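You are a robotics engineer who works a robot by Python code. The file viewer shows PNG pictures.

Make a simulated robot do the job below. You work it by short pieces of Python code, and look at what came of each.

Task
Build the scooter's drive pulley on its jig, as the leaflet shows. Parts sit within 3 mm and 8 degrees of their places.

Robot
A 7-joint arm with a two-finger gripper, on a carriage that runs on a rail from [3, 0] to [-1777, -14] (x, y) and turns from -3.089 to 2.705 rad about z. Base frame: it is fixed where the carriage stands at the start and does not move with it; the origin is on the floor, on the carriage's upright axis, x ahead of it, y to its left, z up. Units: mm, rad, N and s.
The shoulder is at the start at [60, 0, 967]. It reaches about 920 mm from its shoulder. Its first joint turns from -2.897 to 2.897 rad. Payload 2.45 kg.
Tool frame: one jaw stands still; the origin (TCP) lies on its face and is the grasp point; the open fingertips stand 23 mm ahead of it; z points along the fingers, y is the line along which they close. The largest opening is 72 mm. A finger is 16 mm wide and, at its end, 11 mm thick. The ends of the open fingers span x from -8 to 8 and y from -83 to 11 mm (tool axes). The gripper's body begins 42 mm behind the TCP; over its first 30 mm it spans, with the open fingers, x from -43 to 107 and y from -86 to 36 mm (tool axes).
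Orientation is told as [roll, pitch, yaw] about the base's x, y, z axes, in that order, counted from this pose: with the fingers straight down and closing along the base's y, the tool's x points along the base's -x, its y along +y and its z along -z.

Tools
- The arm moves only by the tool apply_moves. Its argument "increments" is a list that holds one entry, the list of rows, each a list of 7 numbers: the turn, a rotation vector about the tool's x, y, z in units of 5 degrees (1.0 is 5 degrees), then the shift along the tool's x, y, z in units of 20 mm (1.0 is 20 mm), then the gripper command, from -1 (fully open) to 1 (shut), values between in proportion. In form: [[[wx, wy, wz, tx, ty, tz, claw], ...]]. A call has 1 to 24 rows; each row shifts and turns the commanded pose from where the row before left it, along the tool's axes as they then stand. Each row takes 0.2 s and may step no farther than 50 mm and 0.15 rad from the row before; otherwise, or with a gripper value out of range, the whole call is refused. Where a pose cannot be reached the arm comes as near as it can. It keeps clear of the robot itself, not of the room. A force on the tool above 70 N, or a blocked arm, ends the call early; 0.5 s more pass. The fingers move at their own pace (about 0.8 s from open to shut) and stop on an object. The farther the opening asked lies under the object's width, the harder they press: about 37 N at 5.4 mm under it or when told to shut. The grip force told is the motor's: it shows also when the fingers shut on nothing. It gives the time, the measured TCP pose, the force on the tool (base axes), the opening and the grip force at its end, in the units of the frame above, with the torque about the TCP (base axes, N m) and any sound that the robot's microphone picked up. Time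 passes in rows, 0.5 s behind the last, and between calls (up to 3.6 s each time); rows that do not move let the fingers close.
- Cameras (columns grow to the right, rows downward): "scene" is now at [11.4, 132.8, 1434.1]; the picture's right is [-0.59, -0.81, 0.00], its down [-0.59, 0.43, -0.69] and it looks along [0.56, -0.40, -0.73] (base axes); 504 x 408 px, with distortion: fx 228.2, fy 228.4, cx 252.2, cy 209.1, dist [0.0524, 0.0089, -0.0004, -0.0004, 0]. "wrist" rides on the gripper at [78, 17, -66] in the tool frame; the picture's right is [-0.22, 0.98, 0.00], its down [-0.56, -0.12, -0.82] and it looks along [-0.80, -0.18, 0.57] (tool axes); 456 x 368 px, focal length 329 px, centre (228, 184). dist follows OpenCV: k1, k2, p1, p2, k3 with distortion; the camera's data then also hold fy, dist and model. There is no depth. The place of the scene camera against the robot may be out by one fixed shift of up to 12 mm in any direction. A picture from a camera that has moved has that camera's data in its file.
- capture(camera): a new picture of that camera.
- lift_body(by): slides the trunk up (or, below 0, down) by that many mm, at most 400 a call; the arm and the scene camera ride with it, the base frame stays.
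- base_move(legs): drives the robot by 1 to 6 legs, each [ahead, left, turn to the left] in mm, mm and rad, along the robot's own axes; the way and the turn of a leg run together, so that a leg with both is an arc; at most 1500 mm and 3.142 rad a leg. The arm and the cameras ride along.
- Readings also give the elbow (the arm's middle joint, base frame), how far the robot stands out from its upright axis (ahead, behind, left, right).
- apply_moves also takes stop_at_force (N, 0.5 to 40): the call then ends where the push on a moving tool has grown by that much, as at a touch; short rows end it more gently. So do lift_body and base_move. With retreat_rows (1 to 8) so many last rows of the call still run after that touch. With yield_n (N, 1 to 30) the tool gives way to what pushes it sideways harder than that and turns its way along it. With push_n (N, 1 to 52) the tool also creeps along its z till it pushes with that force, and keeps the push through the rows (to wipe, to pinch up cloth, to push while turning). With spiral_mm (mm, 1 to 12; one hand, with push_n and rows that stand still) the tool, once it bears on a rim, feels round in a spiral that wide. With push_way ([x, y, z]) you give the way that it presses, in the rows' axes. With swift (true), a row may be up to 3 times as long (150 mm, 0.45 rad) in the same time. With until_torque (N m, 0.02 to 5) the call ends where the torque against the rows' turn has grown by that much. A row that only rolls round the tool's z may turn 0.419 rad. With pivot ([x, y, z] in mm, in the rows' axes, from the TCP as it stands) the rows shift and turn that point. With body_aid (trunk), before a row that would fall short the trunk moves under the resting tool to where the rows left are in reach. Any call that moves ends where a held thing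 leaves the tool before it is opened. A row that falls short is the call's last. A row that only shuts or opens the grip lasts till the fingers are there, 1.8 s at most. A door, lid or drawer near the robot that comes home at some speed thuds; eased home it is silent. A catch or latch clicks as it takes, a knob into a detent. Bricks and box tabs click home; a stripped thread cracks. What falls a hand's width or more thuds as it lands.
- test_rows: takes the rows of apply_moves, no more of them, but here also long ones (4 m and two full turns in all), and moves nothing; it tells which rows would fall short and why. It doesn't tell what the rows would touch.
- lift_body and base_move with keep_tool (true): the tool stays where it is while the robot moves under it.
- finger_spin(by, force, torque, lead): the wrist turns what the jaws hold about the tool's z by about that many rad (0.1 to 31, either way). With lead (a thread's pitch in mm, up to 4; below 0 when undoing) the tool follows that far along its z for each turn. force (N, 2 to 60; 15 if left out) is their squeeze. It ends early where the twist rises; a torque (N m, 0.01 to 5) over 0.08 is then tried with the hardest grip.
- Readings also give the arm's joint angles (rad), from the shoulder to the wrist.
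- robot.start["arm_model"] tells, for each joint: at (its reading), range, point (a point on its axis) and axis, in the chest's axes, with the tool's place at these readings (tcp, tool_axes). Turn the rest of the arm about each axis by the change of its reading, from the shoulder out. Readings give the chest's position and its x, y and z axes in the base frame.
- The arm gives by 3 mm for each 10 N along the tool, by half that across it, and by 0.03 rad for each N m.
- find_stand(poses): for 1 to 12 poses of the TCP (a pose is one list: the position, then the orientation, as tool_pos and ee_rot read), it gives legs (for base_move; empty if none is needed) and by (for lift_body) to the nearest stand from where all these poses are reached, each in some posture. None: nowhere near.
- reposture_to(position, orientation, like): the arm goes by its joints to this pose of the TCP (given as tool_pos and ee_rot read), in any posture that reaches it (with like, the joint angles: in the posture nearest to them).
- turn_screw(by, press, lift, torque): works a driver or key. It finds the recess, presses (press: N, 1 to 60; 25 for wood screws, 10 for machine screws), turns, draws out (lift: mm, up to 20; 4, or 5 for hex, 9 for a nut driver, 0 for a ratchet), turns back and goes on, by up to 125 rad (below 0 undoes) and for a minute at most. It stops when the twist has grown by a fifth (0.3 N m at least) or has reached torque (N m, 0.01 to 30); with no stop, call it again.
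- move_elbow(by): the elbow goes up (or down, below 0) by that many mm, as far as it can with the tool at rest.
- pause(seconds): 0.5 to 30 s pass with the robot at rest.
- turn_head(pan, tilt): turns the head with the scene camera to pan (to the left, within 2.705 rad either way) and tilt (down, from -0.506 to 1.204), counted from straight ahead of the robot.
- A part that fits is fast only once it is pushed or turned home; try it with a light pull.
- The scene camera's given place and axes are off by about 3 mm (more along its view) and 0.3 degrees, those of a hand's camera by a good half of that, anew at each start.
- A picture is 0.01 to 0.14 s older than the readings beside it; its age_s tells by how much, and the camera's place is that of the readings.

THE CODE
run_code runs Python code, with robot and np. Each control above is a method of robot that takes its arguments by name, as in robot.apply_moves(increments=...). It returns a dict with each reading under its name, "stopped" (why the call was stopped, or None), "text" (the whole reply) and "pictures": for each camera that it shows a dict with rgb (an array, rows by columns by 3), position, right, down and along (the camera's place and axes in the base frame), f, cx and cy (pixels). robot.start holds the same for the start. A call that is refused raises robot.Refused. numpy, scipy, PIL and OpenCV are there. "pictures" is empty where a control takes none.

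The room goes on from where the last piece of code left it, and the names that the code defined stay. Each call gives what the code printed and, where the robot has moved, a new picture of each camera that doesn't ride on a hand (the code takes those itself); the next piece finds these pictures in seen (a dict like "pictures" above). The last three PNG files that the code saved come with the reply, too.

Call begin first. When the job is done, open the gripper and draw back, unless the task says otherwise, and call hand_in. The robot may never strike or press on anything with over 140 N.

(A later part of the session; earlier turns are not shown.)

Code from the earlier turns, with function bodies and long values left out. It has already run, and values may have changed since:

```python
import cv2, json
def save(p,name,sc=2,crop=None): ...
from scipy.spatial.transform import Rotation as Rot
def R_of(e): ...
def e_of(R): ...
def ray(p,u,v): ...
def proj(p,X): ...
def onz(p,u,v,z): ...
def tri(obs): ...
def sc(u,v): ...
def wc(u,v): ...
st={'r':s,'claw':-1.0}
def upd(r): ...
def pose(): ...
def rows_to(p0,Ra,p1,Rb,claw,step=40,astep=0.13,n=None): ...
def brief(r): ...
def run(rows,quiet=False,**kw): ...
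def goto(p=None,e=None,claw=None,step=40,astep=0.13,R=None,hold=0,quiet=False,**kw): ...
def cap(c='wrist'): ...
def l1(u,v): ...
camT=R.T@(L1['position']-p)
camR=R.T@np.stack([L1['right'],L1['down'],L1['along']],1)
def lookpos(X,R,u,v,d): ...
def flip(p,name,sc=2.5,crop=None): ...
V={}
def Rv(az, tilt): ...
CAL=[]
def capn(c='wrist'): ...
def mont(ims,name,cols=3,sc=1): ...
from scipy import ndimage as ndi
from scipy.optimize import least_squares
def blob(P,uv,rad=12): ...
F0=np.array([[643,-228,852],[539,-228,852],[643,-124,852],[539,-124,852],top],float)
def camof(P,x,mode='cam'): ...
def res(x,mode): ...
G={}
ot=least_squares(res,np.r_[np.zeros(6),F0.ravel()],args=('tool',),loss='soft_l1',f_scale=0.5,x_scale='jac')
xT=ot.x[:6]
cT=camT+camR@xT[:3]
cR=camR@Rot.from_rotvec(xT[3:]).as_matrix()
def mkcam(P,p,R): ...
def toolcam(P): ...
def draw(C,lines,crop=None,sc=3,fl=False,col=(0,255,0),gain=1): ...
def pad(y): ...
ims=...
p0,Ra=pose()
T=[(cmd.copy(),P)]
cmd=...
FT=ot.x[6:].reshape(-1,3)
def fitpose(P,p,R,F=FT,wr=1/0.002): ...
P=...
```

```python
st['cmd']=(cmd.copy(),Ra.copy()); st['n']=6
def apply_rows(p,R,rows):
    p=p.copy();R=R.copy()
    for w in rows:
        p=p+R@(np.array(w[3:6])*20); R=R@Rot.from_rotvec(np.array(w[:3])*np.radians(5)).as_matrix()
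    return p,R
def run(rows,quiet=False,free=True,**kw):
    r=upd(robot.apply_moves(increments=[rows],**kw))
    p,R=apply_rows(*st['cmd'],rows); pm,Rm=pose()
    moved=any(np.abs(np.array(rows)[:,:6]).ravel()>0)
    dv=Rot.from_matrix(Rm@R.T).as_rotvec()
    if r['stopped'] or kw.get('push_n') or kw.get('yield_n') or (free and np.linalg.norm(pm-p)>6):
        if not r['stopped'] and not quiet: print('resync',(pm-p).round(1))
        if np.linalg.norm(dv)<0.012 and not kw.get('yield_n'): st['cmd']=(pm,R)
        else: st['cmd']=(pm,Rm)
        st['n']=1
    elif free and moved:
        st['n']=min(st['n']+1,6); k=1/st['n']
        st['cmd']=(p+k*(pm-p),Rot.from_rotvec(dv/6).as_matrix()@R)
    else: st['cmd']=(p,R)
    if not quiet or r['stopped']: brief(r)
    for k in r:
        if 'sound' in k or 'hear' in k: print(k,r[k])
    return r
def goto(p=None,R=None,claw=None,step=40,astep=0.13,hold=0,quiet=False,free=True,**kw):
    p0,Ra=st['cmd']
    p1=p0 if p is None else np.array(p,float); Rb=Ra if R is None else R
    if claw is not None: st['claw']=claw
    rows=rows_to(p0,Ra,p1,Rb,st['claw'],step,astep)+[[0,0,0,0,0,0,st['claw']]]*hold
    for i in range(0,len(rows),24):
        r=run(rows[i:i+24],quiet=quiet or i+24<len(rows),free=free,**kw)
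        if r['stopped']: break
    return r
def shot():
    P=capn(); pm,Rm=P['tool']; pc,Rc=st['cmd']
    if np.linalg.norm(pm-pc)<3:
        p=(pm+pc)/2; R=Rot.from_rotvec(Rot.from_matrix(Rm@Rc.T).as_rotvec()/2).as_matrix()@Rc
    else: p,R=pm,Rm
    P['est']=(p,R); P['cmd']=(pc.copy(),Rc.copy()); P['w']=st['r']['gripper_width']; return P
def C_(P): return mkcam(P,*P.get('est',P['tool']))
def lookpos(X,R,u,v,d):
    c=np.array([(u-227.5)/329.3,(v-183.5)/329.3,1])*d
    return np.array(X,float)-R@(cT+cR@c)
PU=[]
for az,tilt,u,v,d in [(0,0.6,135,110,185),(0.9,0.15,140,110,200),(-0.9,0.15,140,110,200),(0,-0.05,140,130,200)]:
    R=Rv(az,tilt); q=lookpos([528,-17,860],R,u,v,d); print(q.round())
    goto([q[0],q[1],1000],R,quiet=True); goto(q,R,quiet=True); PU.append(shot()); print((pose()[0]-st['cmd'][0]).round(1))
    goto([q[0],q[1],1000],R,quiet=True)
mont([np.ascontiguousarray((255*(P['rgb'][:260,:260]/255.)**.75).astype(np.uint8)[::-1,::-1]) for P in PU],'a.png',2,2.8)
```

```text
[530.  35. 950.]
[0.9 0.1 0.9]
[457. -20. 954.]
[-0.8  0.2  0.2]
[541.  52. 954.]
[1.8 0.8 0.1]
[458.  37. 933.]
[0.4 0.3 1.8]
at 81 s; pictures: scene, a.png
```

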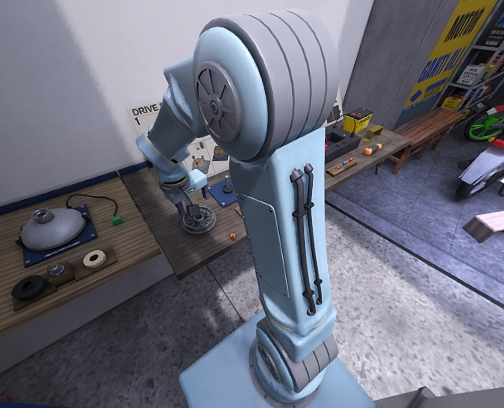

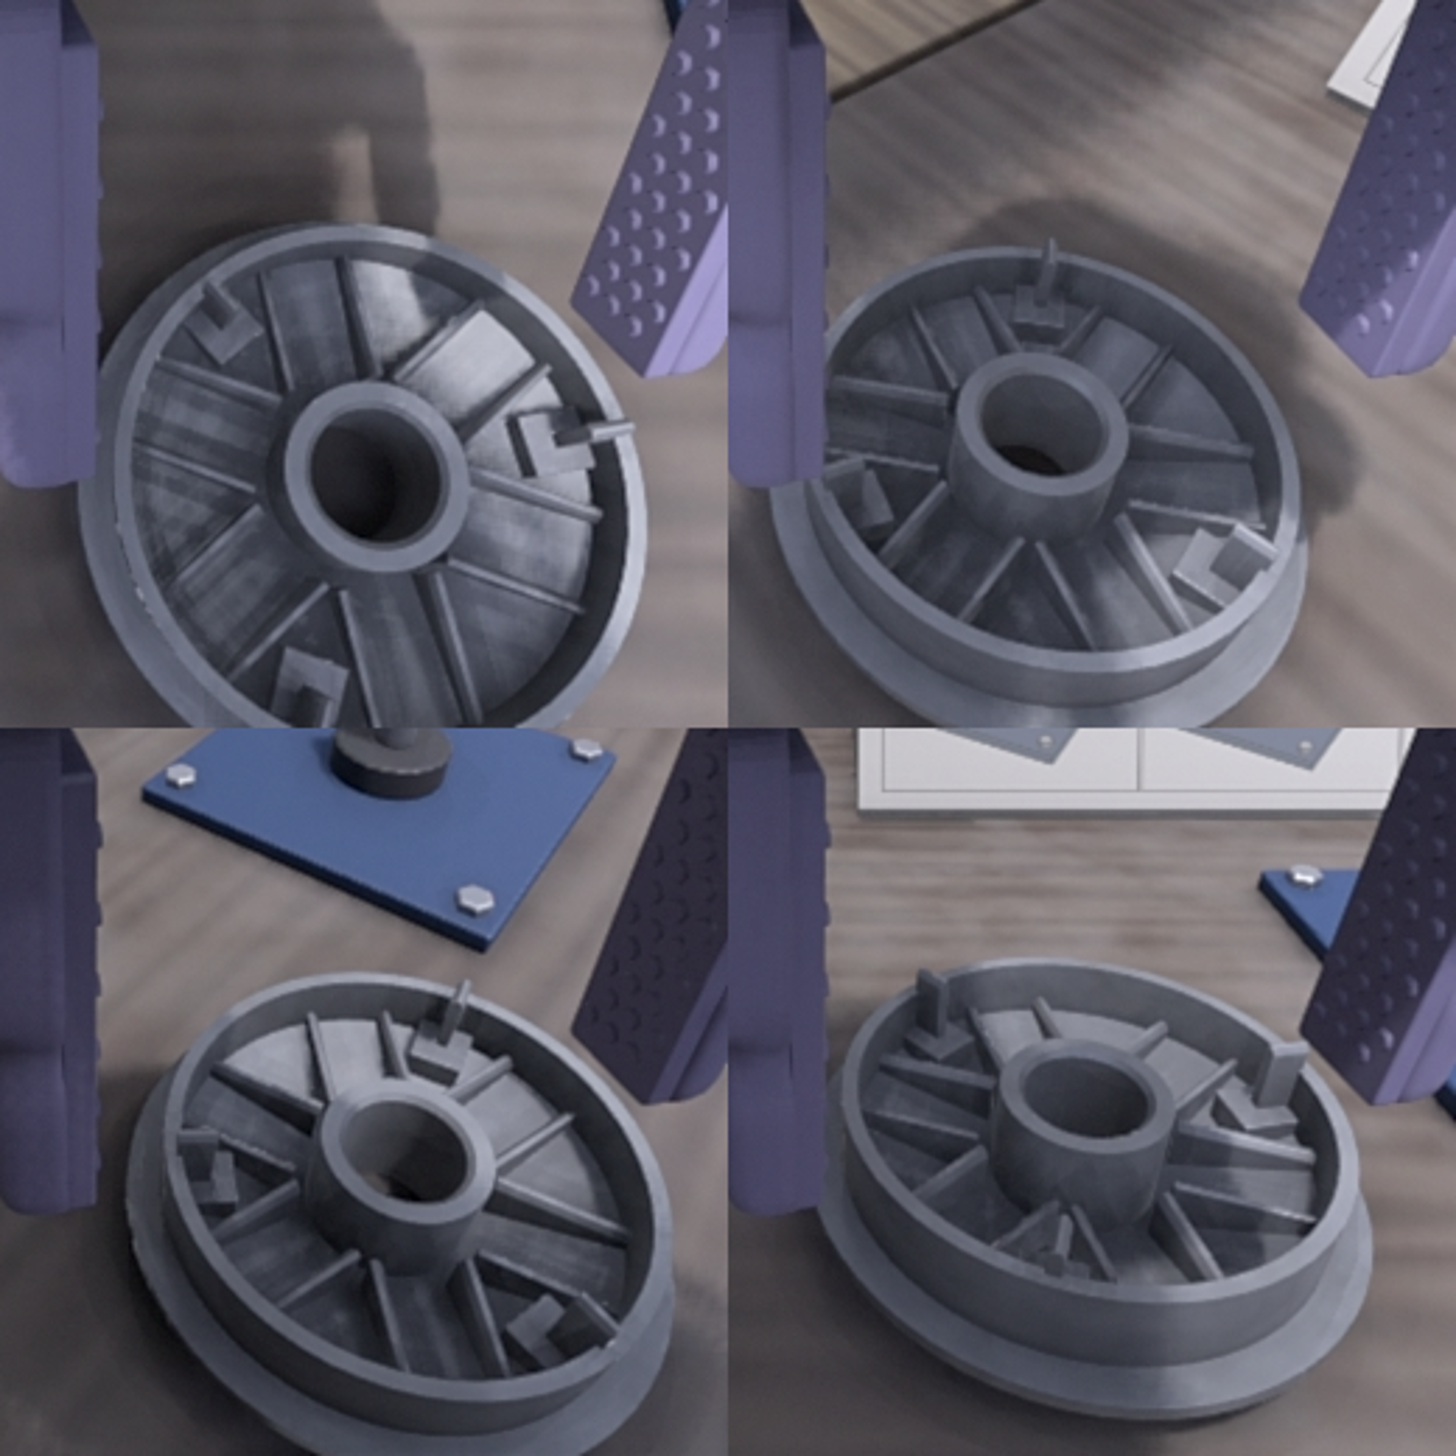

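```python
def circ(c,r,n=60,a0=0,a1=2*np.pi,R=np.eye(3)):
    a=np.linspace(a0,a1,n); return np.array(c,float)+np.stack([r*np.cos(a),r*np.sin(a),0*a],1)@R.T
def seg(a,b,n=10,t0=0.,t1=1.):
    t=np.linspace(t0,t1,n)[:,None]; return np.array(a,float)*(1-t)+np.array(b,float)*t
def gmask(P,w=None):
    w=P.get('w',72) if w is None else w
    m=np.zeros((368,456),np.uint8); C=toolcam(P)
    cv2.fillPoly(m,[np.array([[222,86],[250,82],[264,88],[274,120],[274,148],[284,190],[290,268],[340,262],[368,280],[395,368],[0,368],[0,287],[232,268],[222,245]])],1)
    pts=[[x,y,z] for x in(-8.5,8.5) for y in(-w-0.5,-w-13) for z in(23.5,10)]+[[x,y,z] for x in(-9,9) for y in(-w-0.5,-w-20) for z in(0,-40)]
    cv2.fillConvexPoly(m,cv2.convexHull(np.round(proj(C,np.array(pts,float))).astype(np.int32)),1)
    return m>0
def prep(P):
    if 'sm' not in P:
        P['sm']=ndi.gaussian_filter(np.sqrt(P['rgb'].astype(float))*16,(0.5,0.5,0)); P['mask']=gmask(P)
def search(P,uv,nrm,rad,chan=None):
    prep(P); t=np.arange(-rad-.5,rad+.51,0.25); tg=np.stack([-nrm[:,1],nrm[:,0]],1)
    im=P['sm'] if chan is None else chan(P)
    prof=0
    for s_ in(-1,0,1):
        pts=uv[:,None]+nrm[:,None]*t[None,:,None]+tg[:,None]*s_
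        prof=prof+cv2.remap(im.astype(np.float32),pts[...,0].astype(np.float32),pts[...,1].astype(np.float32),cv2.INTER_CUBIC,borderMode=cv2.BORDER_REPLICATE).reshape(len(uv),len(t),-1)/3
    g=np.linalg.norm(prof[:,4:]-prof[:,:-4],axis=2); tt=t[2:-2]
    k=(g*np.exp(-.5*(tt/(rad*0.9))**2)).argmax(1); ii=np.arange(len(uv))
    for _ in range(4):
        k=np.clip(k,1,len(tt)-2); k=k+(g[ii,k+1]>g[ii,k])*1-((g[ii,k-1]>g[ii,k])&(g[ii,k+1]<=g[ii,k]))*1
    ok=(k>0)&(k<len(tt)-1); k=np.clip(k,1,len(tt)-2)
    a,b,c=g[ii,k-1],g[ii,k],g[ii,k+1]; d=tt[k]+0.25*np.clip(0.5*(a-c)/(a-2*b+c-1e-9),-1,1)
    ok&=(uv[:,0]>3)&(uv[:,0]<452)&(uv[:,1]>3)&(uv[:,1]<364)
    ui=np.clip(np.round(uv).astype(int),0,[455,367]); ok&=~P['mask'][ui[:,1],ui[:,0]]
    return d,np.where(ok,np.clip((b-4)/14,0,1),0)
def camx(P,d):
    p,R=P.get('est',P['tool']); return mkcam(P,p+d[:3],Rot.from_rotvec(d[3:]).as_matrix()@R)
def efit(model,x0,Ps,sig=None,rads=(5,3,2,1.5),ps=(0.5,0.002),camfree=True,chan=None,verbose=True,tool=False):
    x0=np.array(x0,float); n=len(x0); sig=np.full(n,100.) if sig is None else np.array(sig,float)
    if tool: camfree=False
    z=np.r_[x0,np.zeros(6*len(Ps))] if camfree else x0.copy()
    pri=np.r_[1/sig,np.tile([1/ps[0]]*3+[1/ps[1]]*3,len(Ps))] if camfree else 1/sig; z0=z.copy()
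    def cams(z): return [toolcam(P) if tool else camx(P,z[n+6*i:n+6*i+6] if camfree else np.zeros(6)) for i,P in enumerate(Ps)]
    def crv(x,C): return [c[0] if isinstance(c,tuple) else c for c in model(x,C)]
    for rad in rads:
        O=[]
        for P,C in zip(Ps,cams(z)):
            UV=[];N=[];Vs=[]
            for c in model(z[:n],C):
                vis=np.ones(len(c),bool)
                if isinstance(c,tuple): c,vis=c; vis=np.broadcast_to(vis,len(c))
                uv=proj(C,c); t=np.gradient(uv,axis=0); t/=np.linalg.norm(t,axis=1)[:,None]+1e-9
                UV.append(uv);N.append(np.stack([t[:,1],-t[:,0]],1));Vs.append(vis)
            uv=np.concatenate(UV);N=np.concatenate(N); d,w=search(P,uv,N,rad,chan); w=w*np.concatenate(Vs)
            O.append([uv+N*d[:,None],N,w,w])
        def rs(z): return [((proj(C,np.concatenate(crv(z[:n],C)))-o[0])*o[1]).sum(1) for C,o in zip(cams(z),O)]
        for it in range(3):
            e=rs(z)
            for o,ee in zip(O,e): o[3]=o[2]/np.sqrt(1+(ee/(rad/4))**2)
            f=lambda z:np.r_[np.concatenate([ee*o[3] for ee,o in zip(rs(z),O)])/0.6,(z-z0)*pri]
            f0=f(z); h=np.minimum(1e-3,1e-2/pri); Jm=np.stack([(f(z+np.eye(len(z))[k]*h[k])-f0)/h[k] for k in range(len(z))],1)
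            z=z-np.linalg.lstsq(Jm,f0,rcond=None)[0]
    e=np.concatenate(rs(z)); w=np.concatenate([o[2] for o in O])
    sd=np.sqrt(np.diag(np.linalg.inv(Jm.T@Jm)))[:n]
    if verbose: print('x',z[:n].round(3),'\nsd',sd.round(3),'med',np.median(abs(e[w>.3])).round(2),'n',(w>.3).sum())
    efit.d=z[n:].reshape(-1,6) if camfree else None
    return z[:n],cams(z)
def lines(model,x,C):
    L=[]
    for c in model(x,C):
        if isinstance(c,tuple):
            c,v=c; v=np.broadcast_to(v,len(c))
            lab,k=ndi.label(v)
            L+=[c[lab==i] for i in range(1,k+1) if (lab==i).sum()>1]
        else: L.append(c)
    return L
def show(model,x,Cs,name='a.png',half=None,cols=2,size=700,gain=1.3,ctr=None):
    ims=[]
    for C in Cs:
        L=lines(model,x,C); uv=proj(C,np.concatenate(L)); c=(uv.min(0)+uv.max(0))/2 if ctr is None else proj(C,ctr)[0]
        h=int(half or min(180,(uv.max(0)-uv.min(0)).max()/2+8)); u0=int(np.clip(c[0]-h,0,456-2*h)); v0=int(np.clip(c[1]-h,0,368-2*h))
        im=draw(C,L,(u0,v0,u0+2*h,v0+2*h),size/(2*h),True,gain=gain); ims.append(cv2.resize(np.ascontiguousarray(im),(size,size)))
    mont(ims,name,cols)
def pu(i,u,v): return (C_(PU[i]),259-((u-728*(i%2))/2.8-.5),259-((v-728*(i//2))/2.8-.5))
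print('hub',tri([pu(0,377,476),pu(1,1042,423),pu(2,405,1145),pu(3,1088,1097)]))
print('rib top',tri([pu(0,633,427),pu(2,465,983),pu(3,1304,1045)]))
print('rim',[onz(*pu(0,u,v),873).round(1) for u,v in[(330,223),(646,520),(114,470)]],[onz(*pu(3,u,v),873).round(1) for u,v in[(1030,957),(1357,1180),(1150,1303)]])
```

```text
hub (array([516.3, -18.3, 870.2]), [0.2, 0.3, 0.2, 0.4])
rib top (array([524. , -63.4, 876.9]), [0.5, 0.2, 0.4])
rim [array([565.3, -13.6, 873. ]), array([508.1, -65.1, 873. ]), array([517.1,  30.7, 873. ])] [array([563.1, -15.2, 873. ]), array([490.8, -58.5, 873. ]), array([465.8, -14.5, 873. ])]
at 81 s; pictures: none, as the robot has not moved
```

```python
def near(C,pts,c,th=0.1):
    d=pts[:,:2]-np.array(c[:2]); d/=np.linalg.norm(d,axis=1)[:,None]
    v=C['position'][:2]-pts[:,:2]; v/=np.linalg.norm(v,axis=1)[:,None]
    return (d*v).sum(1)>th
def m_pul(x,C):
    cx,cy,zh,rho,rhi,zr,rro,rri,zf,rf=x
    f=circ([cx,cy,zf],rf,90)
    return [circ([cx,cy,zh],rho),circ([cx,cy,zh],rhi),circ([cx,cy,zr],rro,120),circ([cx,cy,zr],rri,120),(f,near(C,f,x))]
PV=PU+[V['c'],CAL[2],V['d'],CAL[1]]
xp,Cs=efit(m_pul,[516.3,-18.3,870,17,12.5,870,49,46,852,55],PV)
print(efit.d.round(3))
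show(m_pul,xp,Cs[:4])
```

```text
x [516.605 -17.603 870.109  17.196  12.068 870.988  49.066  45.772 854.242
  56.186] 
sd [0.217 0.191 0.377 0.04  0.031 0.375 0.083 0.077 0.444 0.118] med 0.14 n 2344
[[ 1.440e-01  7.820e-01  5.070e-01 -0.000e+00  1.000e-03 -0.000e+00]
 [-1.910e-01  3.660e-01  2.080e-01 -1.000e-03  1.000e-03  0.000e+00]
 [ 9.670e-01 -4.240e-01 -4.640e-01  2.000e-03  2.000e-03  1.000e-03]
 [ 3.470e-01 -3.600e-02  3.230e-01  0.000e+00  5.000e-03  0.000e+00]
 [-1.185e+00 -7.000e-02 -9.700e-02 -0.000e+00  3.000e-03 -1.000e-03]
 [ 9.200e-02  1.200e-01 -9.260e-01 -4.000e-03  1.000e-03 -0.000e+00]
 [-6.450e-01 -8.910e-01  9.600e-02 -2.000e-03  1.000e-03 -1.000e-03]
 [ 4.710e-01  1.540e-01  3.530e-01  2.000e-03 -1.000e-03 -1.000e-03]]
at 81 s; pictures: a.png
```

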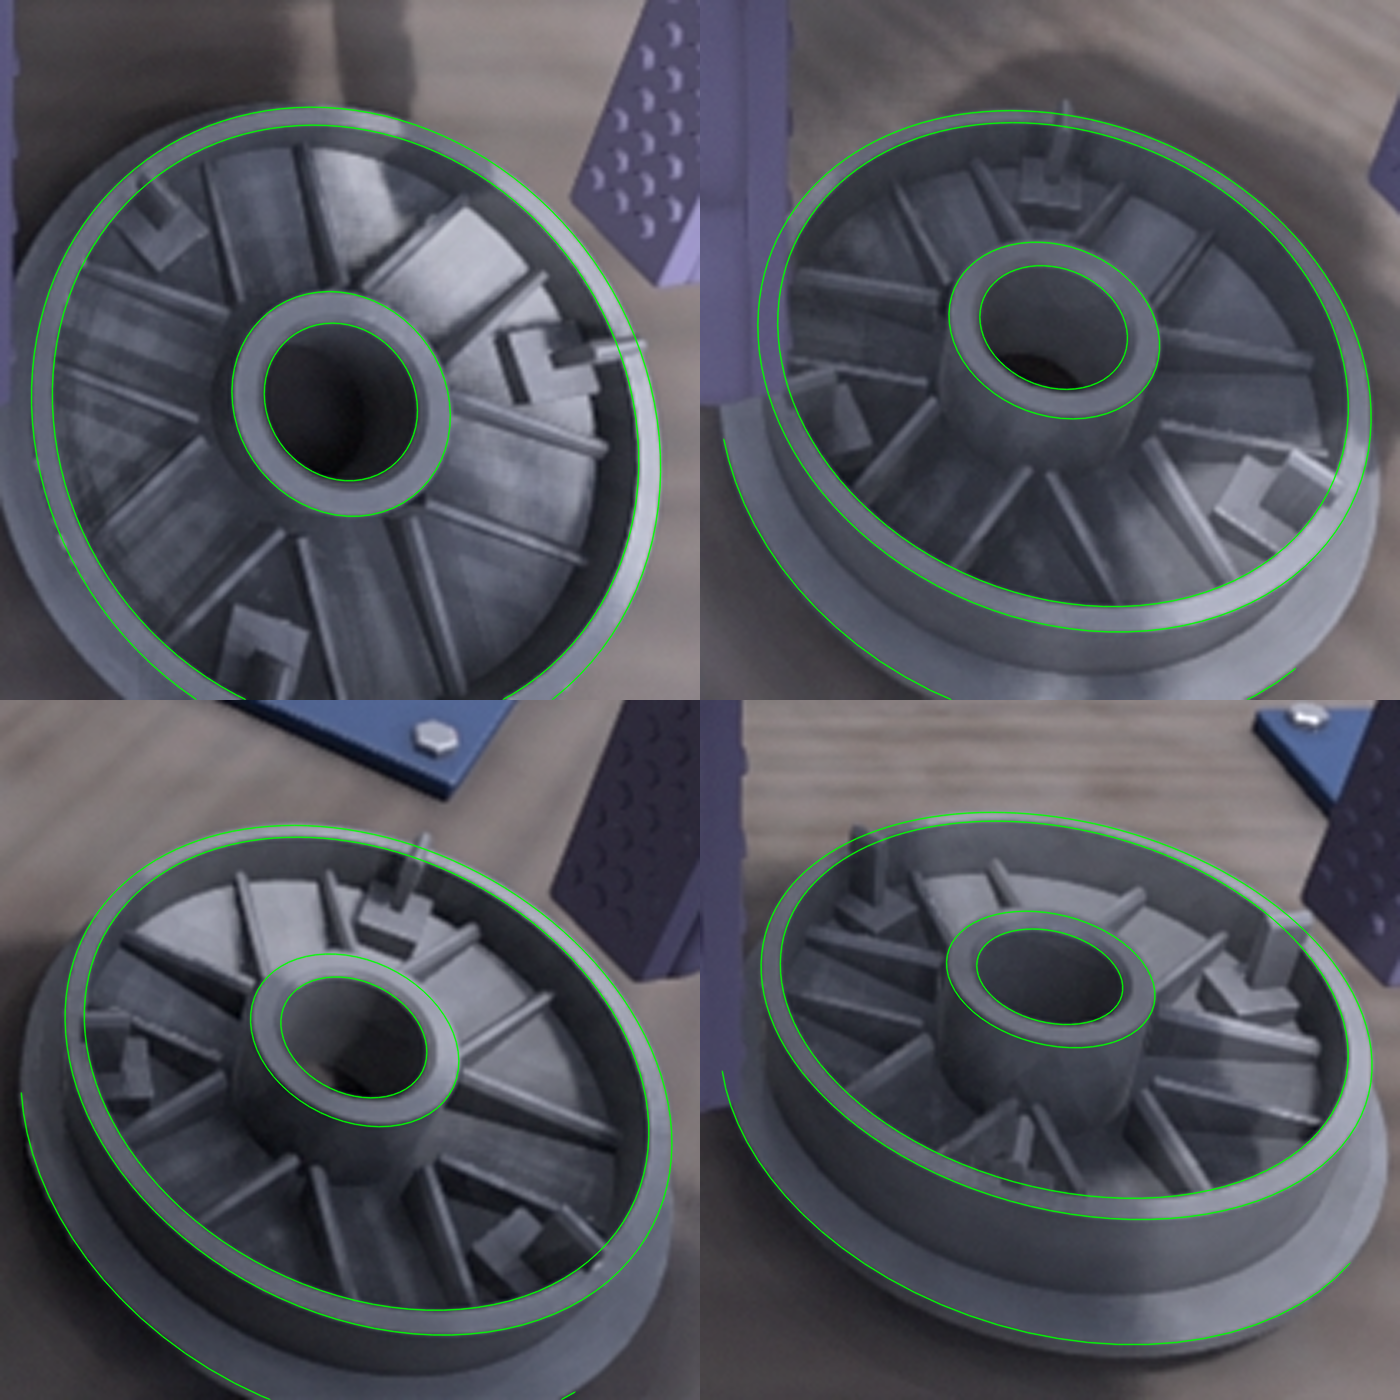

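```python
def Rz(a): return Rot.from_euler('z',a).as_matrix()
def sil(C,c0,c1,r,n=12):
    c0=np.array(c0,float);c1=np.array(c1,float);a=(c1-c0)/np.linalg.norm(c1-c0)
    v=C['position']-c0; v=v-a*(v@a); D=np.linalg.norm(v); v/=D; w=np.cross(a,v); cs=r/D; sn=np.sqrt(1-cs*cs)
    return [seg(c0+r*(cs*v+s_*sn*w),c1+r*(cs*v+s_*sn*w),n) for s_ in(1,-1)]
def m_det(x,C):
    # z relative to the hub top
    cx,cy,zh,a,wi,wo,z1,z2,ri,ro,rw,rz,li,lw,lz=x; L=[];c=np.array([cx,cy,zh])
    for k in range(6):
        R=Rz(a+np.radians(30+60*k))
        for s_ in(1,-1):
            for w in(wi,wo):
                p=seg([20,s_*w,z1],[43,s_*w,z2],10)@R.T+c; L.append((p,~near(C,p,c,0.3)|(np.arange(10)<5)))
    for k in range(3):
        R=Rz(a+np.radians(120*k))
        for s_ in(1,-1):
            L.append(seg([ri,s_*rw,rz],[ro,s_*rw,rz],6,.15,.85)@R.T+c)
            L.append(seg([li,s_*lw,lz],[42,s_*lw,lz],6,.1,.9)@R.T+c)
        L.append(seg([li,-lw,lz],[li,lw,lz],6,.1,.9)@R.T+c)
        L.append(seg([ri,-rw,rz],[ri,rw,rz],3,.3,.7)@R.T+c);L.append(seg([ro,-rw,rz],[ro,rw,rz],3,.3,.7)@R.T+c)
    return L
for P,C,d in zip(PV,Cs,efit.d):
    p,R=P.get('est',P['tool']); P['est0']=(p,R); P['est']=(p+d[:3],Rot.from_rotvec(d[3:]).as_matrix()@R)
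def sh(i,u,v):
    return pu(i,u,v)
c0=np.array(xp[:3])
def loc(X,a): return (Rz(-a)@(X[0]-c0)).round(1),X[1]
X=tri([pu(0,633,427),pu(2,465,983),pu(3,1304,1045)]); a0=np.arctan2(*(X[0]-c0)[1::-1]); print(np.degrees(a0),loc(X,a0))
print('rib inner top',loc(tri([pu(0,587,434),pu(3,1271,1046)]),a0))
print('ledge corner',loc(tri([pu(0,520,416),pu(2,412,1053),pu(3,1219,1098)]),a0),loc(tri([pu(0,538,478),pu(2,455,1071),pu(3,1245,1127)]),a0))
print('wall outer end',loc(tri([pu(0,601,516),pu(2,510,1058),pu(3,1314,1156)]),a0-np.pi/6))
print('wall inner end',loc(tri([pu(0,450,562),pu(2,498,1155),pu(3,1176,1190)]),a0-np.pi/6))
print('wall outer end',loc(tri([pu(0,584,610),pu(2,571,1117),pu(3,1311,1221)]),a0-np.pi/6))
```

```text
-80.23998972557801 (array([46.6, -0. ,  6.3]), [0.4, 0.3, 0.2])
rib inner top (array([38. , -0.3,  7.4]), [0.4, 0.4])
ledge corner (array([ 35.4,   5.9, -11. ]), [0.4, 0.5, 0.4]) (array([34.1, -5.3, -9.5]), [0.7, 0.7, 0.1])
wall outer end (array([45.2,  8.9, -9.4]), [0.0, 0.4, 0.4])
wall inner end (array([20. , -9.2, -8.9]), [0.6, 1.8, 1.3])
wall outer end (array([44. , -9.2, -9.4]), [0.9, 0.1, 0.8])
at 81 s; pictures: none, as the robot has not moved
```

```python
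xd,Cs=efit(m_det,[*c0,a0,8.2,10,-11.5,-9.5,38.5,46,1.3,7,34.5,6,-10.5],PV[:6],sig=[.01,.01,.01,.03,1,1,3,3,1,1,.5,1,1,1,2],camfree=False,rads=(3,2,1.5,1.5))
print(np.degrees(xd[3]))
show(m_det,xd,Cs[:4])
```

```text
x [ 5.16591e+02 -1.76070e+01  8.70110e+02 -1.39900e+00  8.59400e+00
  1.00050e+01 -9.35400e+00 -9.37500e+00  3.89220e+01  4.70310e+01
  5.55000e-01  6.68200e+00  3.39170e+01  6.01800e+00 -9.29000e+00] 
sd [0.009 0.009 0.01  0.    0.021 0.02  0.067 0.075 0.071 0.1   0.039 0.067
 0.044 0.036 0.066] med 0.18 n 1531
-80.18054733332906
at 81 s; pictures: a.png
```

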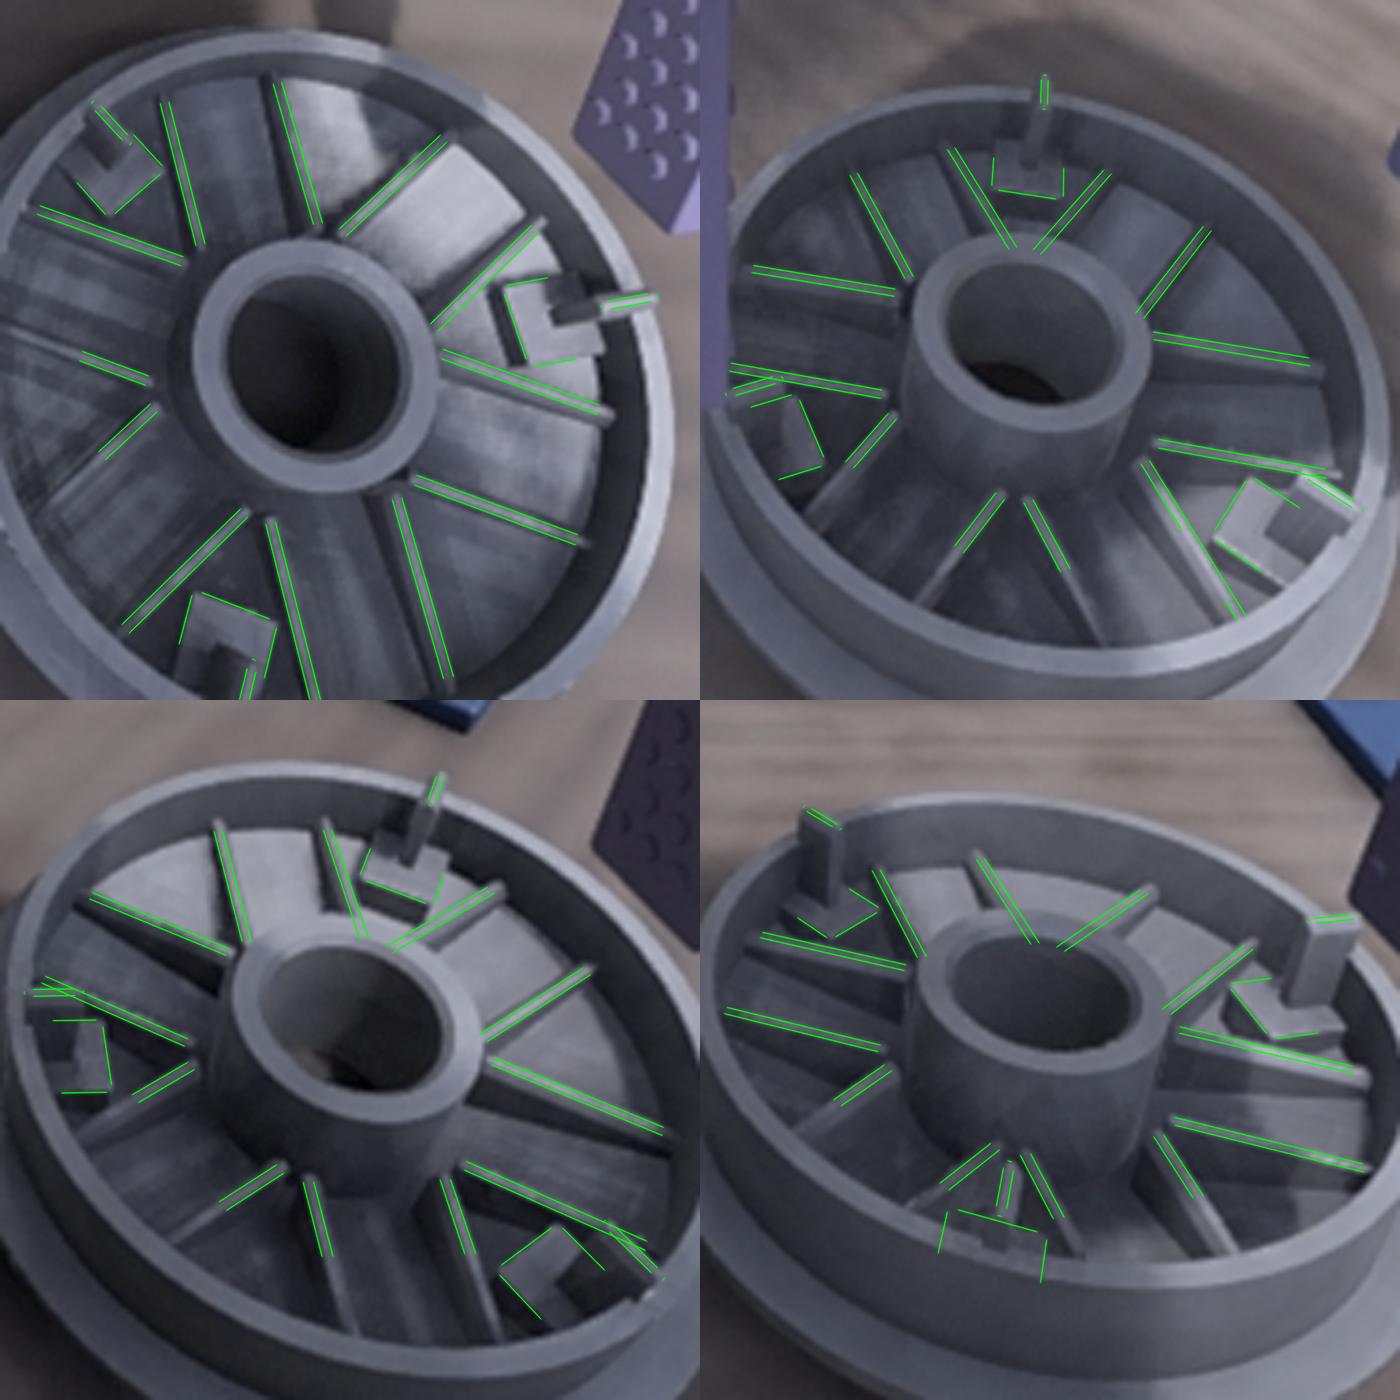

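```python
def m_jig(x,C):
    cx,cy,zp,a,h,zc,rc,rs,zt,rt,zb=x; L=[]; R=Rz(a); c=np.array([cx,cy,0])
    cor=np.array([[h,h],[-h,h],[-h,-h],[h,-h]])
    for k in range(4):
        A,B=cor[k],cor[(k+1)%4]; mid=np.r_[(A+B)/2,0]@R.T
        facing=(C['position']-c-mid)@mid>0
        L.append((seg([*A,zp],[*B,zp],24,.04,.96)@R.T+c,True))
    cc=circ([cx,cy,zc],rc,50); L.append(cc)
    L+=sil(C,[cx,cy,zc+15],[cx,cy,zt-4],rs)
    t=circ([cx,cy,zt],rt,30); L.append(t)
    return L
JV=CAL+[V['a'],V['b'],PU[2]]+[t[1] for t in T[:1]]
xj,Cs=efit(m_jig,[592,-175.8,849,0.007,60,859,20,7,918,5,841],JV,ps=(0.6,0.003))
D=[]
for P,d in zip(JV,efit.d):
    p,R=P.get('est',P['tool']); D.append(np.r_[R.T@d[:3],R.T@d[3:]*1000])
print(np.round(D,1),np.mean(D,0).round(2),np.std(D,0).round(2))
show(m_jig,xj,[Cs[i] for i in(0,1,3,7)])
```

```text
x [ 5.91964e+02 -1.75839e+02  8.48922e+02  6.00000e-03  6.16420e+01
  8.60597e+02  1.97490e+01  6.75000e+00  9.18667e+02  4.97200e+00
  8.41000e+02] 
sd [2.07e-01 1.85e-01 4.46e-01 1.00e-03 9.50e-02 4.24e-01 4.00e-02 3.70e-02
 3.24e-01 3.00e-02 1.00e+02] med 0.21 n 2144
[[-0.4  0.9  0.2  1.  -0.6 -1.4]
 [ 0.1  0.4 -1.2  1.6  4.7 -0.8]
 [-0.1 -0.  -0.3 -1.   1.1  0.4]
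 [-0.2  0.6  0.3 -2.  -0.9 -1.9]
 [ 0.3 -0.8 -0.4  0.1  1.9  2.8]
 [ 0.1 -0.  -0.  -0.3  5.8 -1.3]
 [ 0.3 -0.  -0.2 -0.3  5.4  1.4]
 [-0.4 -0.5  0.2 -0.2  4.2  1.1]
 [-0.1  0.4  0.  -3.4 -1.1 -0.9]
 [ 0.2 -0.2  1.   0.2  1.4 -0. ]
 [-0.2 -0.1  1.   1.7  5.8  0.9]
 [-0.5  0.4 -0.   1.   4.9 -0.9]
 [-0.3 -0.5 -0.3 -1.6  1.8  0.6]
 [ 0.4 -0.2 -0.4 -0.2  4.  -0.6]] [-0.04  0.02 -0.02 -0.25  2.74 -0.04] [0.28 0.44 0.54 1.35 2.45 1.27]
at 81 s; pictures: a.png
```

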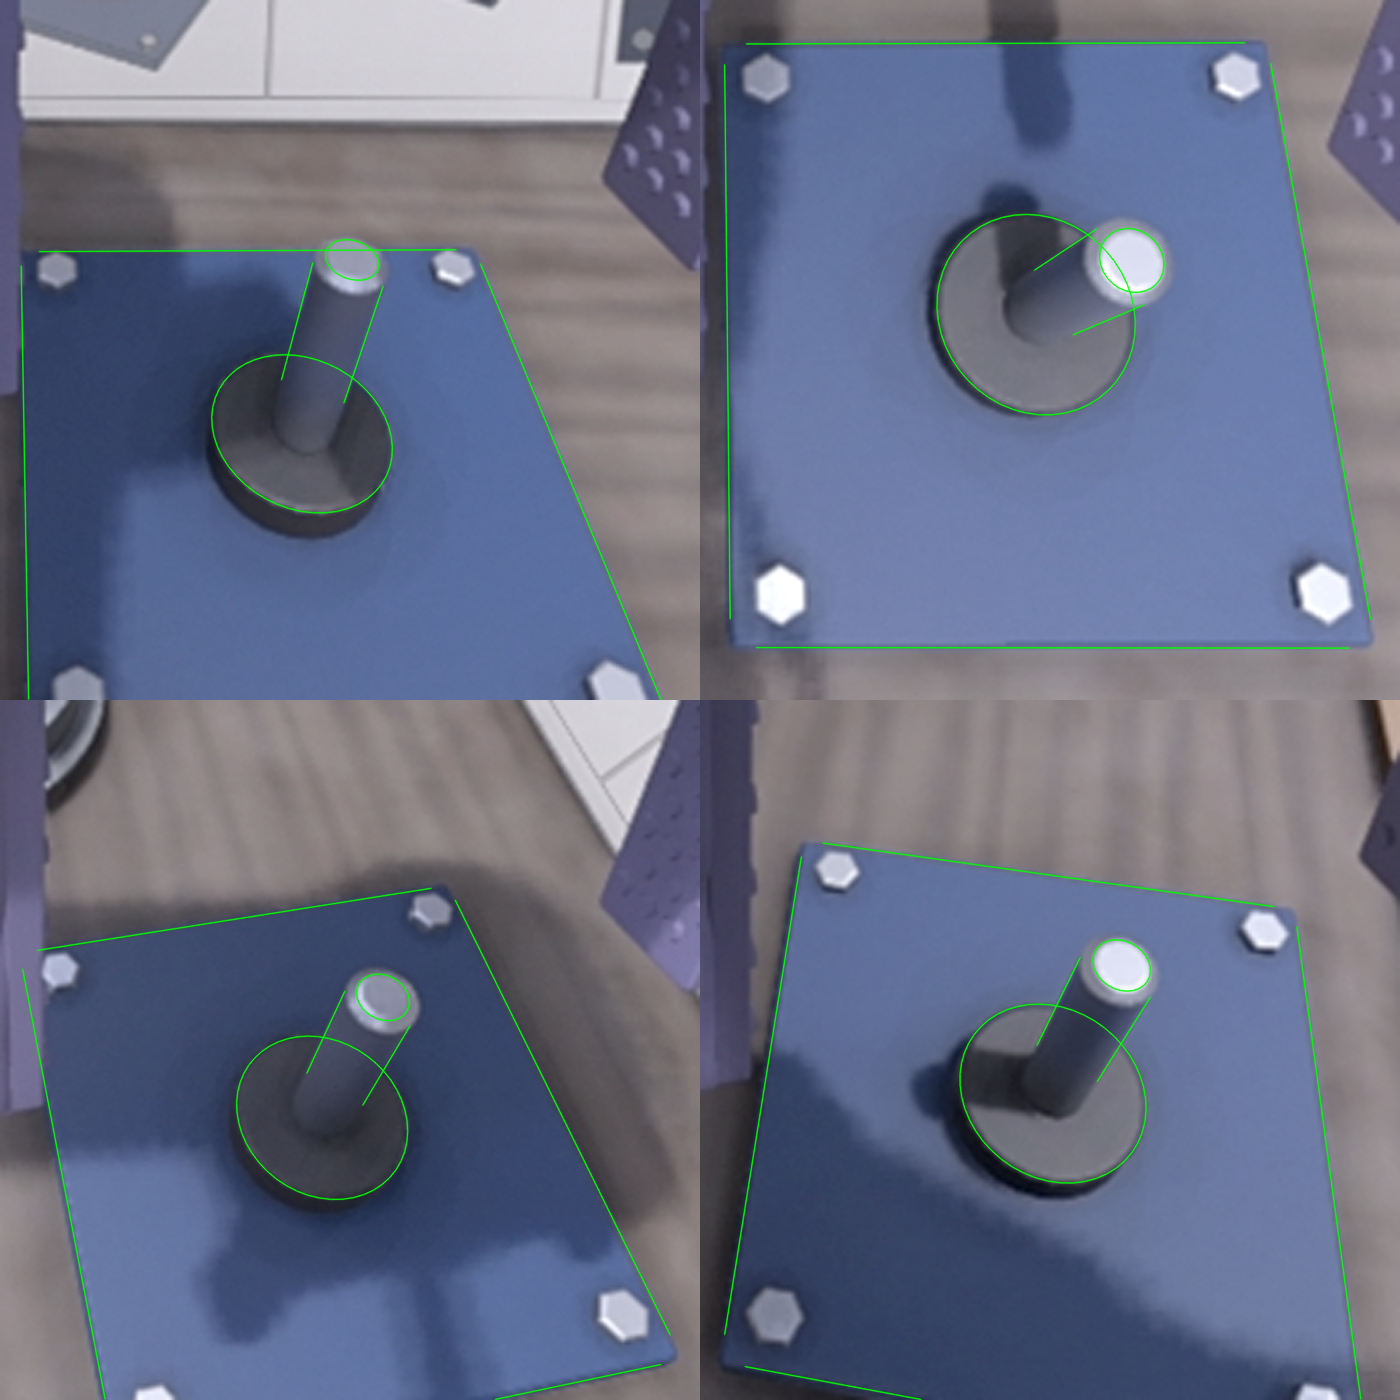

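```python
dR=Rot.from_rotvec([0,0.0027,0]).as_matrix(); cT=dR@cT; cR=dR@cR
for P in PV: P['est']=P['est0']
SV=[]
goto([500,-200,1010],Rv(0,0.1),quiet=True)
for az,tilt,X,u,v,d in [(0,0.0,[598,-352,855],140,100,185),(0,0.6,[598,-352,855],140,100,190),(1.0,0.2,[598,-352,855],140,100,185),(-1.0,0.2,[598,-352,855],140,100,185),
    (-1.0,0.1,[525,-462,855],140,100,180),(0,0.6,[525,-462,855],140,100,180),(0.2,-0.1,[525,-462,855],140,100,200)]:
    R=Rv(az,tilt); q=lookpos(X,R,u,v,d); print(q.round())
    if q[2]<945: q[2]=945
    goto([q[0],q[1],1000],R,quiet=True); goto(q,R,quiet=True); SV.append(shot()); print((pose()[0]-st['cmd'][0]).round(1))
    goto([q[0],q[1],1000],R,quiet=True)
def fl(P,crop=(0,0,260,260),g=.75): return np.ascontiguousarray((255*(P['rgb'][crop[1]:crop[3],crop[0]:crop[2]]/255.)**g).astype(np.uint8)[::-1,::-1])
mont([fl(P) for P in SV[:4]],'a.png',2,2.8)
mont([fl(P) for P in SV[4:]],'b.png',2,2.8)
```

```text
[ 552. -302.  935.]
[1.  1.4 1.2]
[ 605. -301.  952.]
[-1.3  0.1 -1.8]
[ 541. -350.  942.]
[-0.3 -1.5 -0.5]
[ 624. -301.  942.]
[-1.6  0.5  0.6]
[ 547. -407.  935.]
[ 0.5  1.  -0. ]
[ 533. -414.  942.]
[-0.8 -0.5 -1. ]
[ 451. -422.  941.]
[ 0.5 -0.3  0.3]
at 113 s; pictures: scene, a.png, b.png
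```

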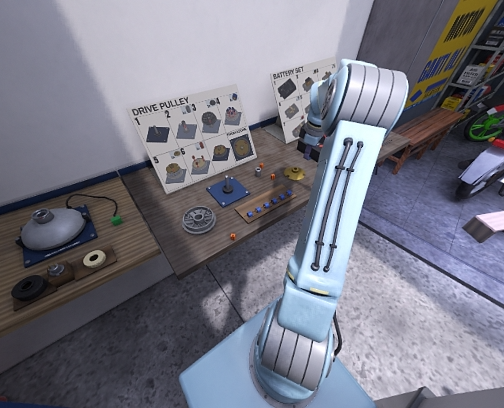

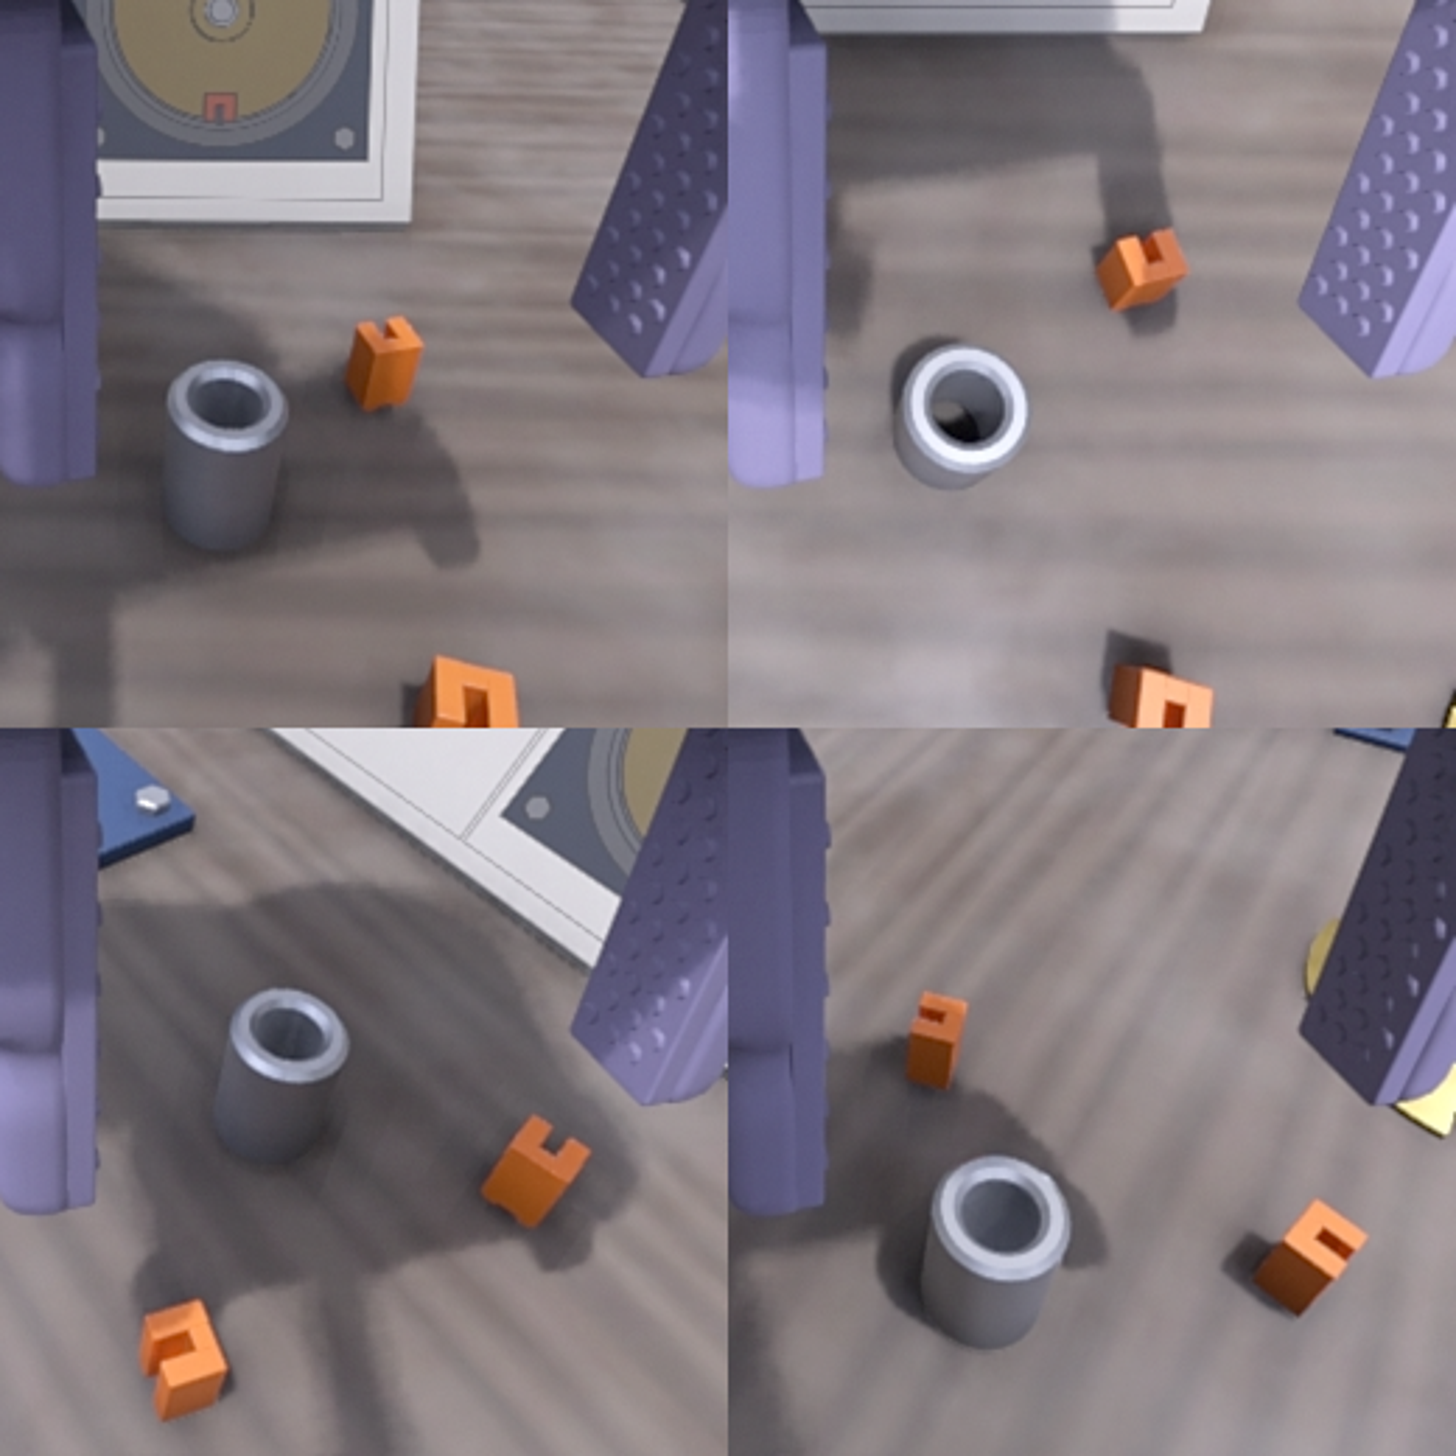

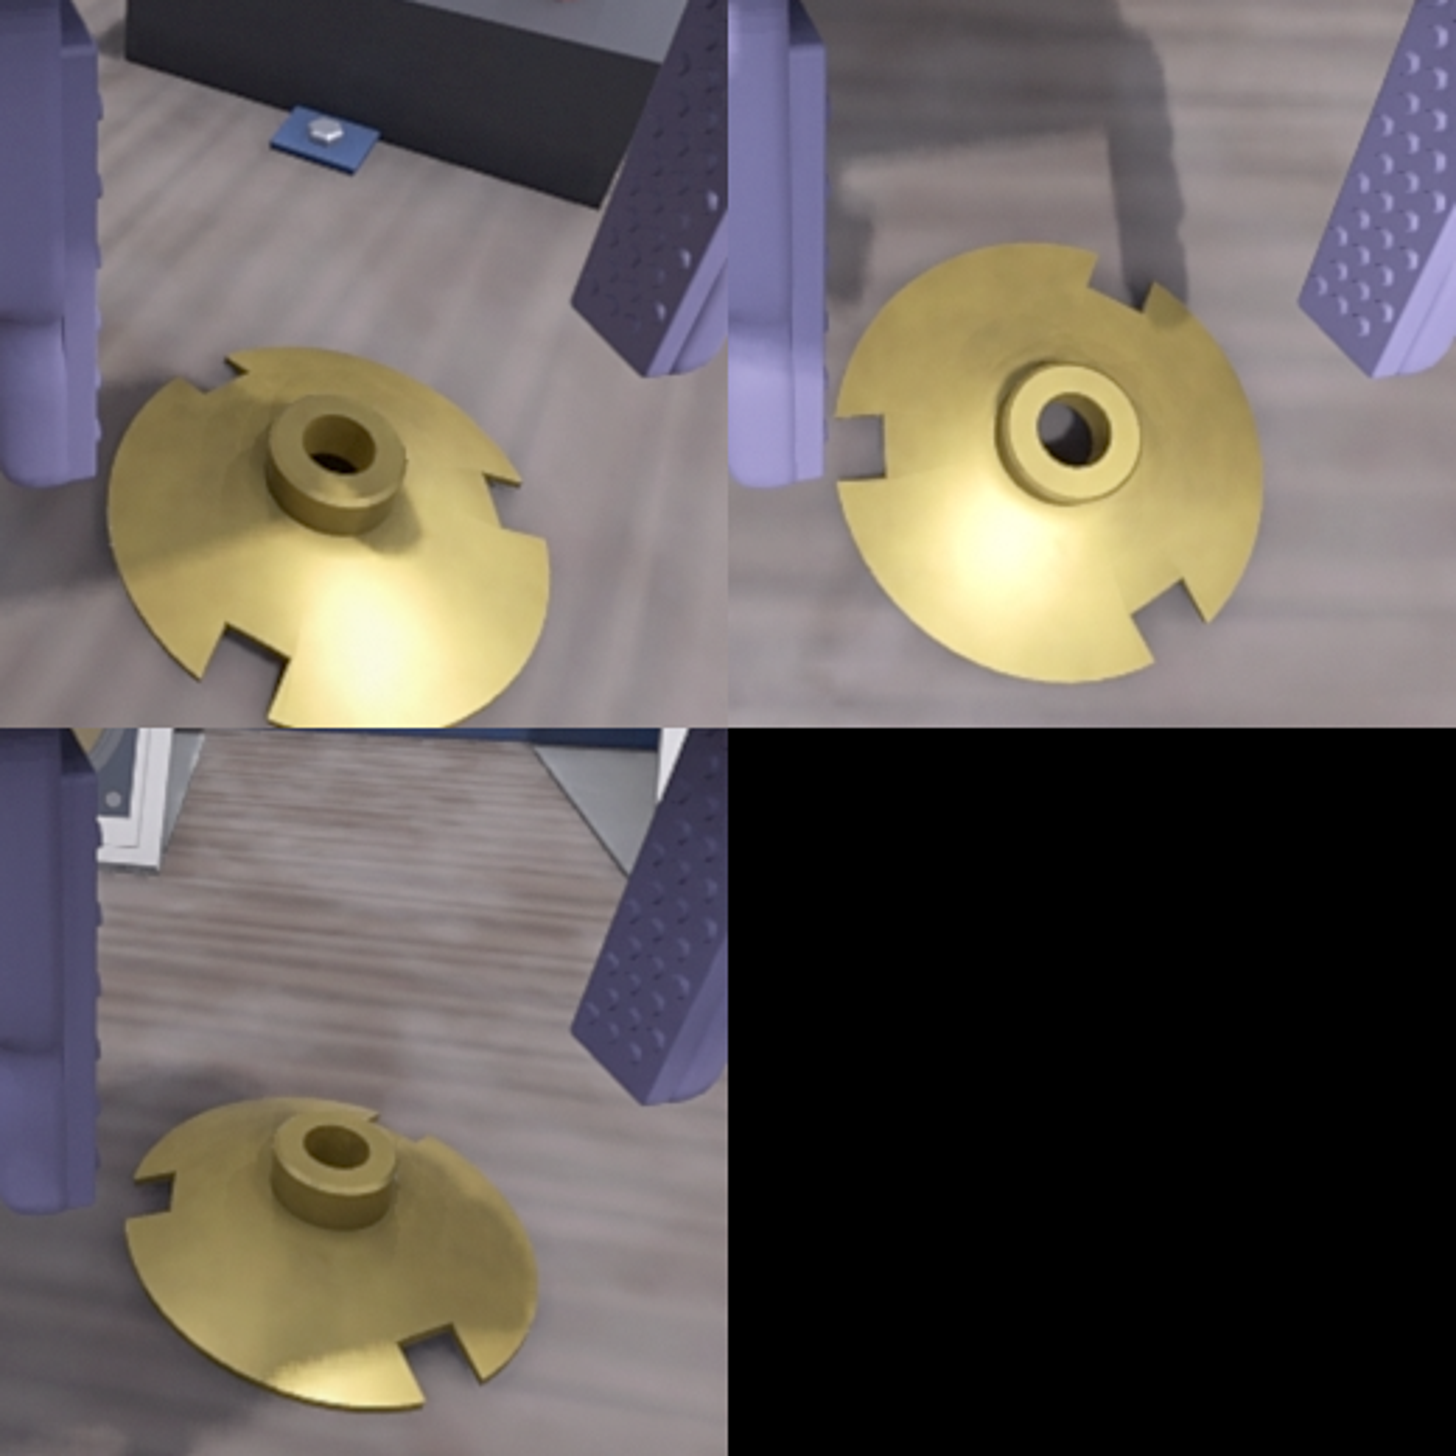

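```python
def mv(Ps,i,u,v): return (C_(Ps[i]),259-((u-728*(i%2))/2.8-.5),259-((v-728*(i//2))/2.8-.5))
print('sleeve',tri([mv(SV,0,228,400),mv(SV,1,967,405),mv(SV,2,290,1031),mv(SV,3,1001,1213)]))
A=[tri([mv(SV,0,u0,v0),mv(SV,1,u1,v1),mv(SV,2,u2,v2)]) for u0,v0,u1,v1,u2,v2 in[(356,324,1117,241,537,1116),(401,316,1170,229,590,1153),(422,346,1187,270,568,1179),(374,354,1133,284,513,1141)]]
print(A)
B=[tri([mv(SV,0,u0,v0),mv(SV,1,u1,v1),mv(SV,3,u2,v2)]) for u0,v0,u1,v1,u2,v2 in[(438,657,1146,671,1319,1202),(514,676,1212,688,1366,1236)]];print(B)
print('cover',tri([mv(SV[4:],0,339,445),mv(SV[4:],1,1074,429),mv(SV[4:],2,336,1146)]))
print([tri([mv(SV[4:],0,a,b),mv(SV[4:],1,c,d),mv(SV[4:],2,e,f)]) for a,b,c,d,e,f in [(201,678,836,416,134,1178),(226,624,884,414,175,1174),(289,657,885,477,170,1212)]])
```

```text
sleeve (array([ 603.7, -329.1,  874.6]), [0.5, 0.2, 0.9, 0.8])
[(array([ 642.1, -366.2,  860.5]), [0.3, 0.5, 0.7]), (array([ 644.6, -377.8,  860.6]), [0.1, 0.2, 0.2]), (array([ 634.9, -379.7,  860.9]), [0.9, 0.1, 0.8]), (array([ 632.1, -367.9,  860.9]), [0.9, 0.3, 1.1])]
[(array([ 556.5, -359.7,  869.2]), [3.4, 2.7, 4.1]), (array([ 551.3, -368.2,  866.3]), [1.1, 5.1, 5.8])]
cover (array([ 526. , -461.6,  866.8]), [1.4, 1.1, 0.4])
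[(array([ 531.4, -417.5,  844.4]), [1.5, 1.3, 0.5]), (array([ 531.4, -427.4,  847.5]), [1.4, 1.3, 0.5]), (array([ 518.9, -427.6,  847.9]), [1.1, 0.9, 0.3])]
at 113 s; pictures: none, as the robot has not moved
```

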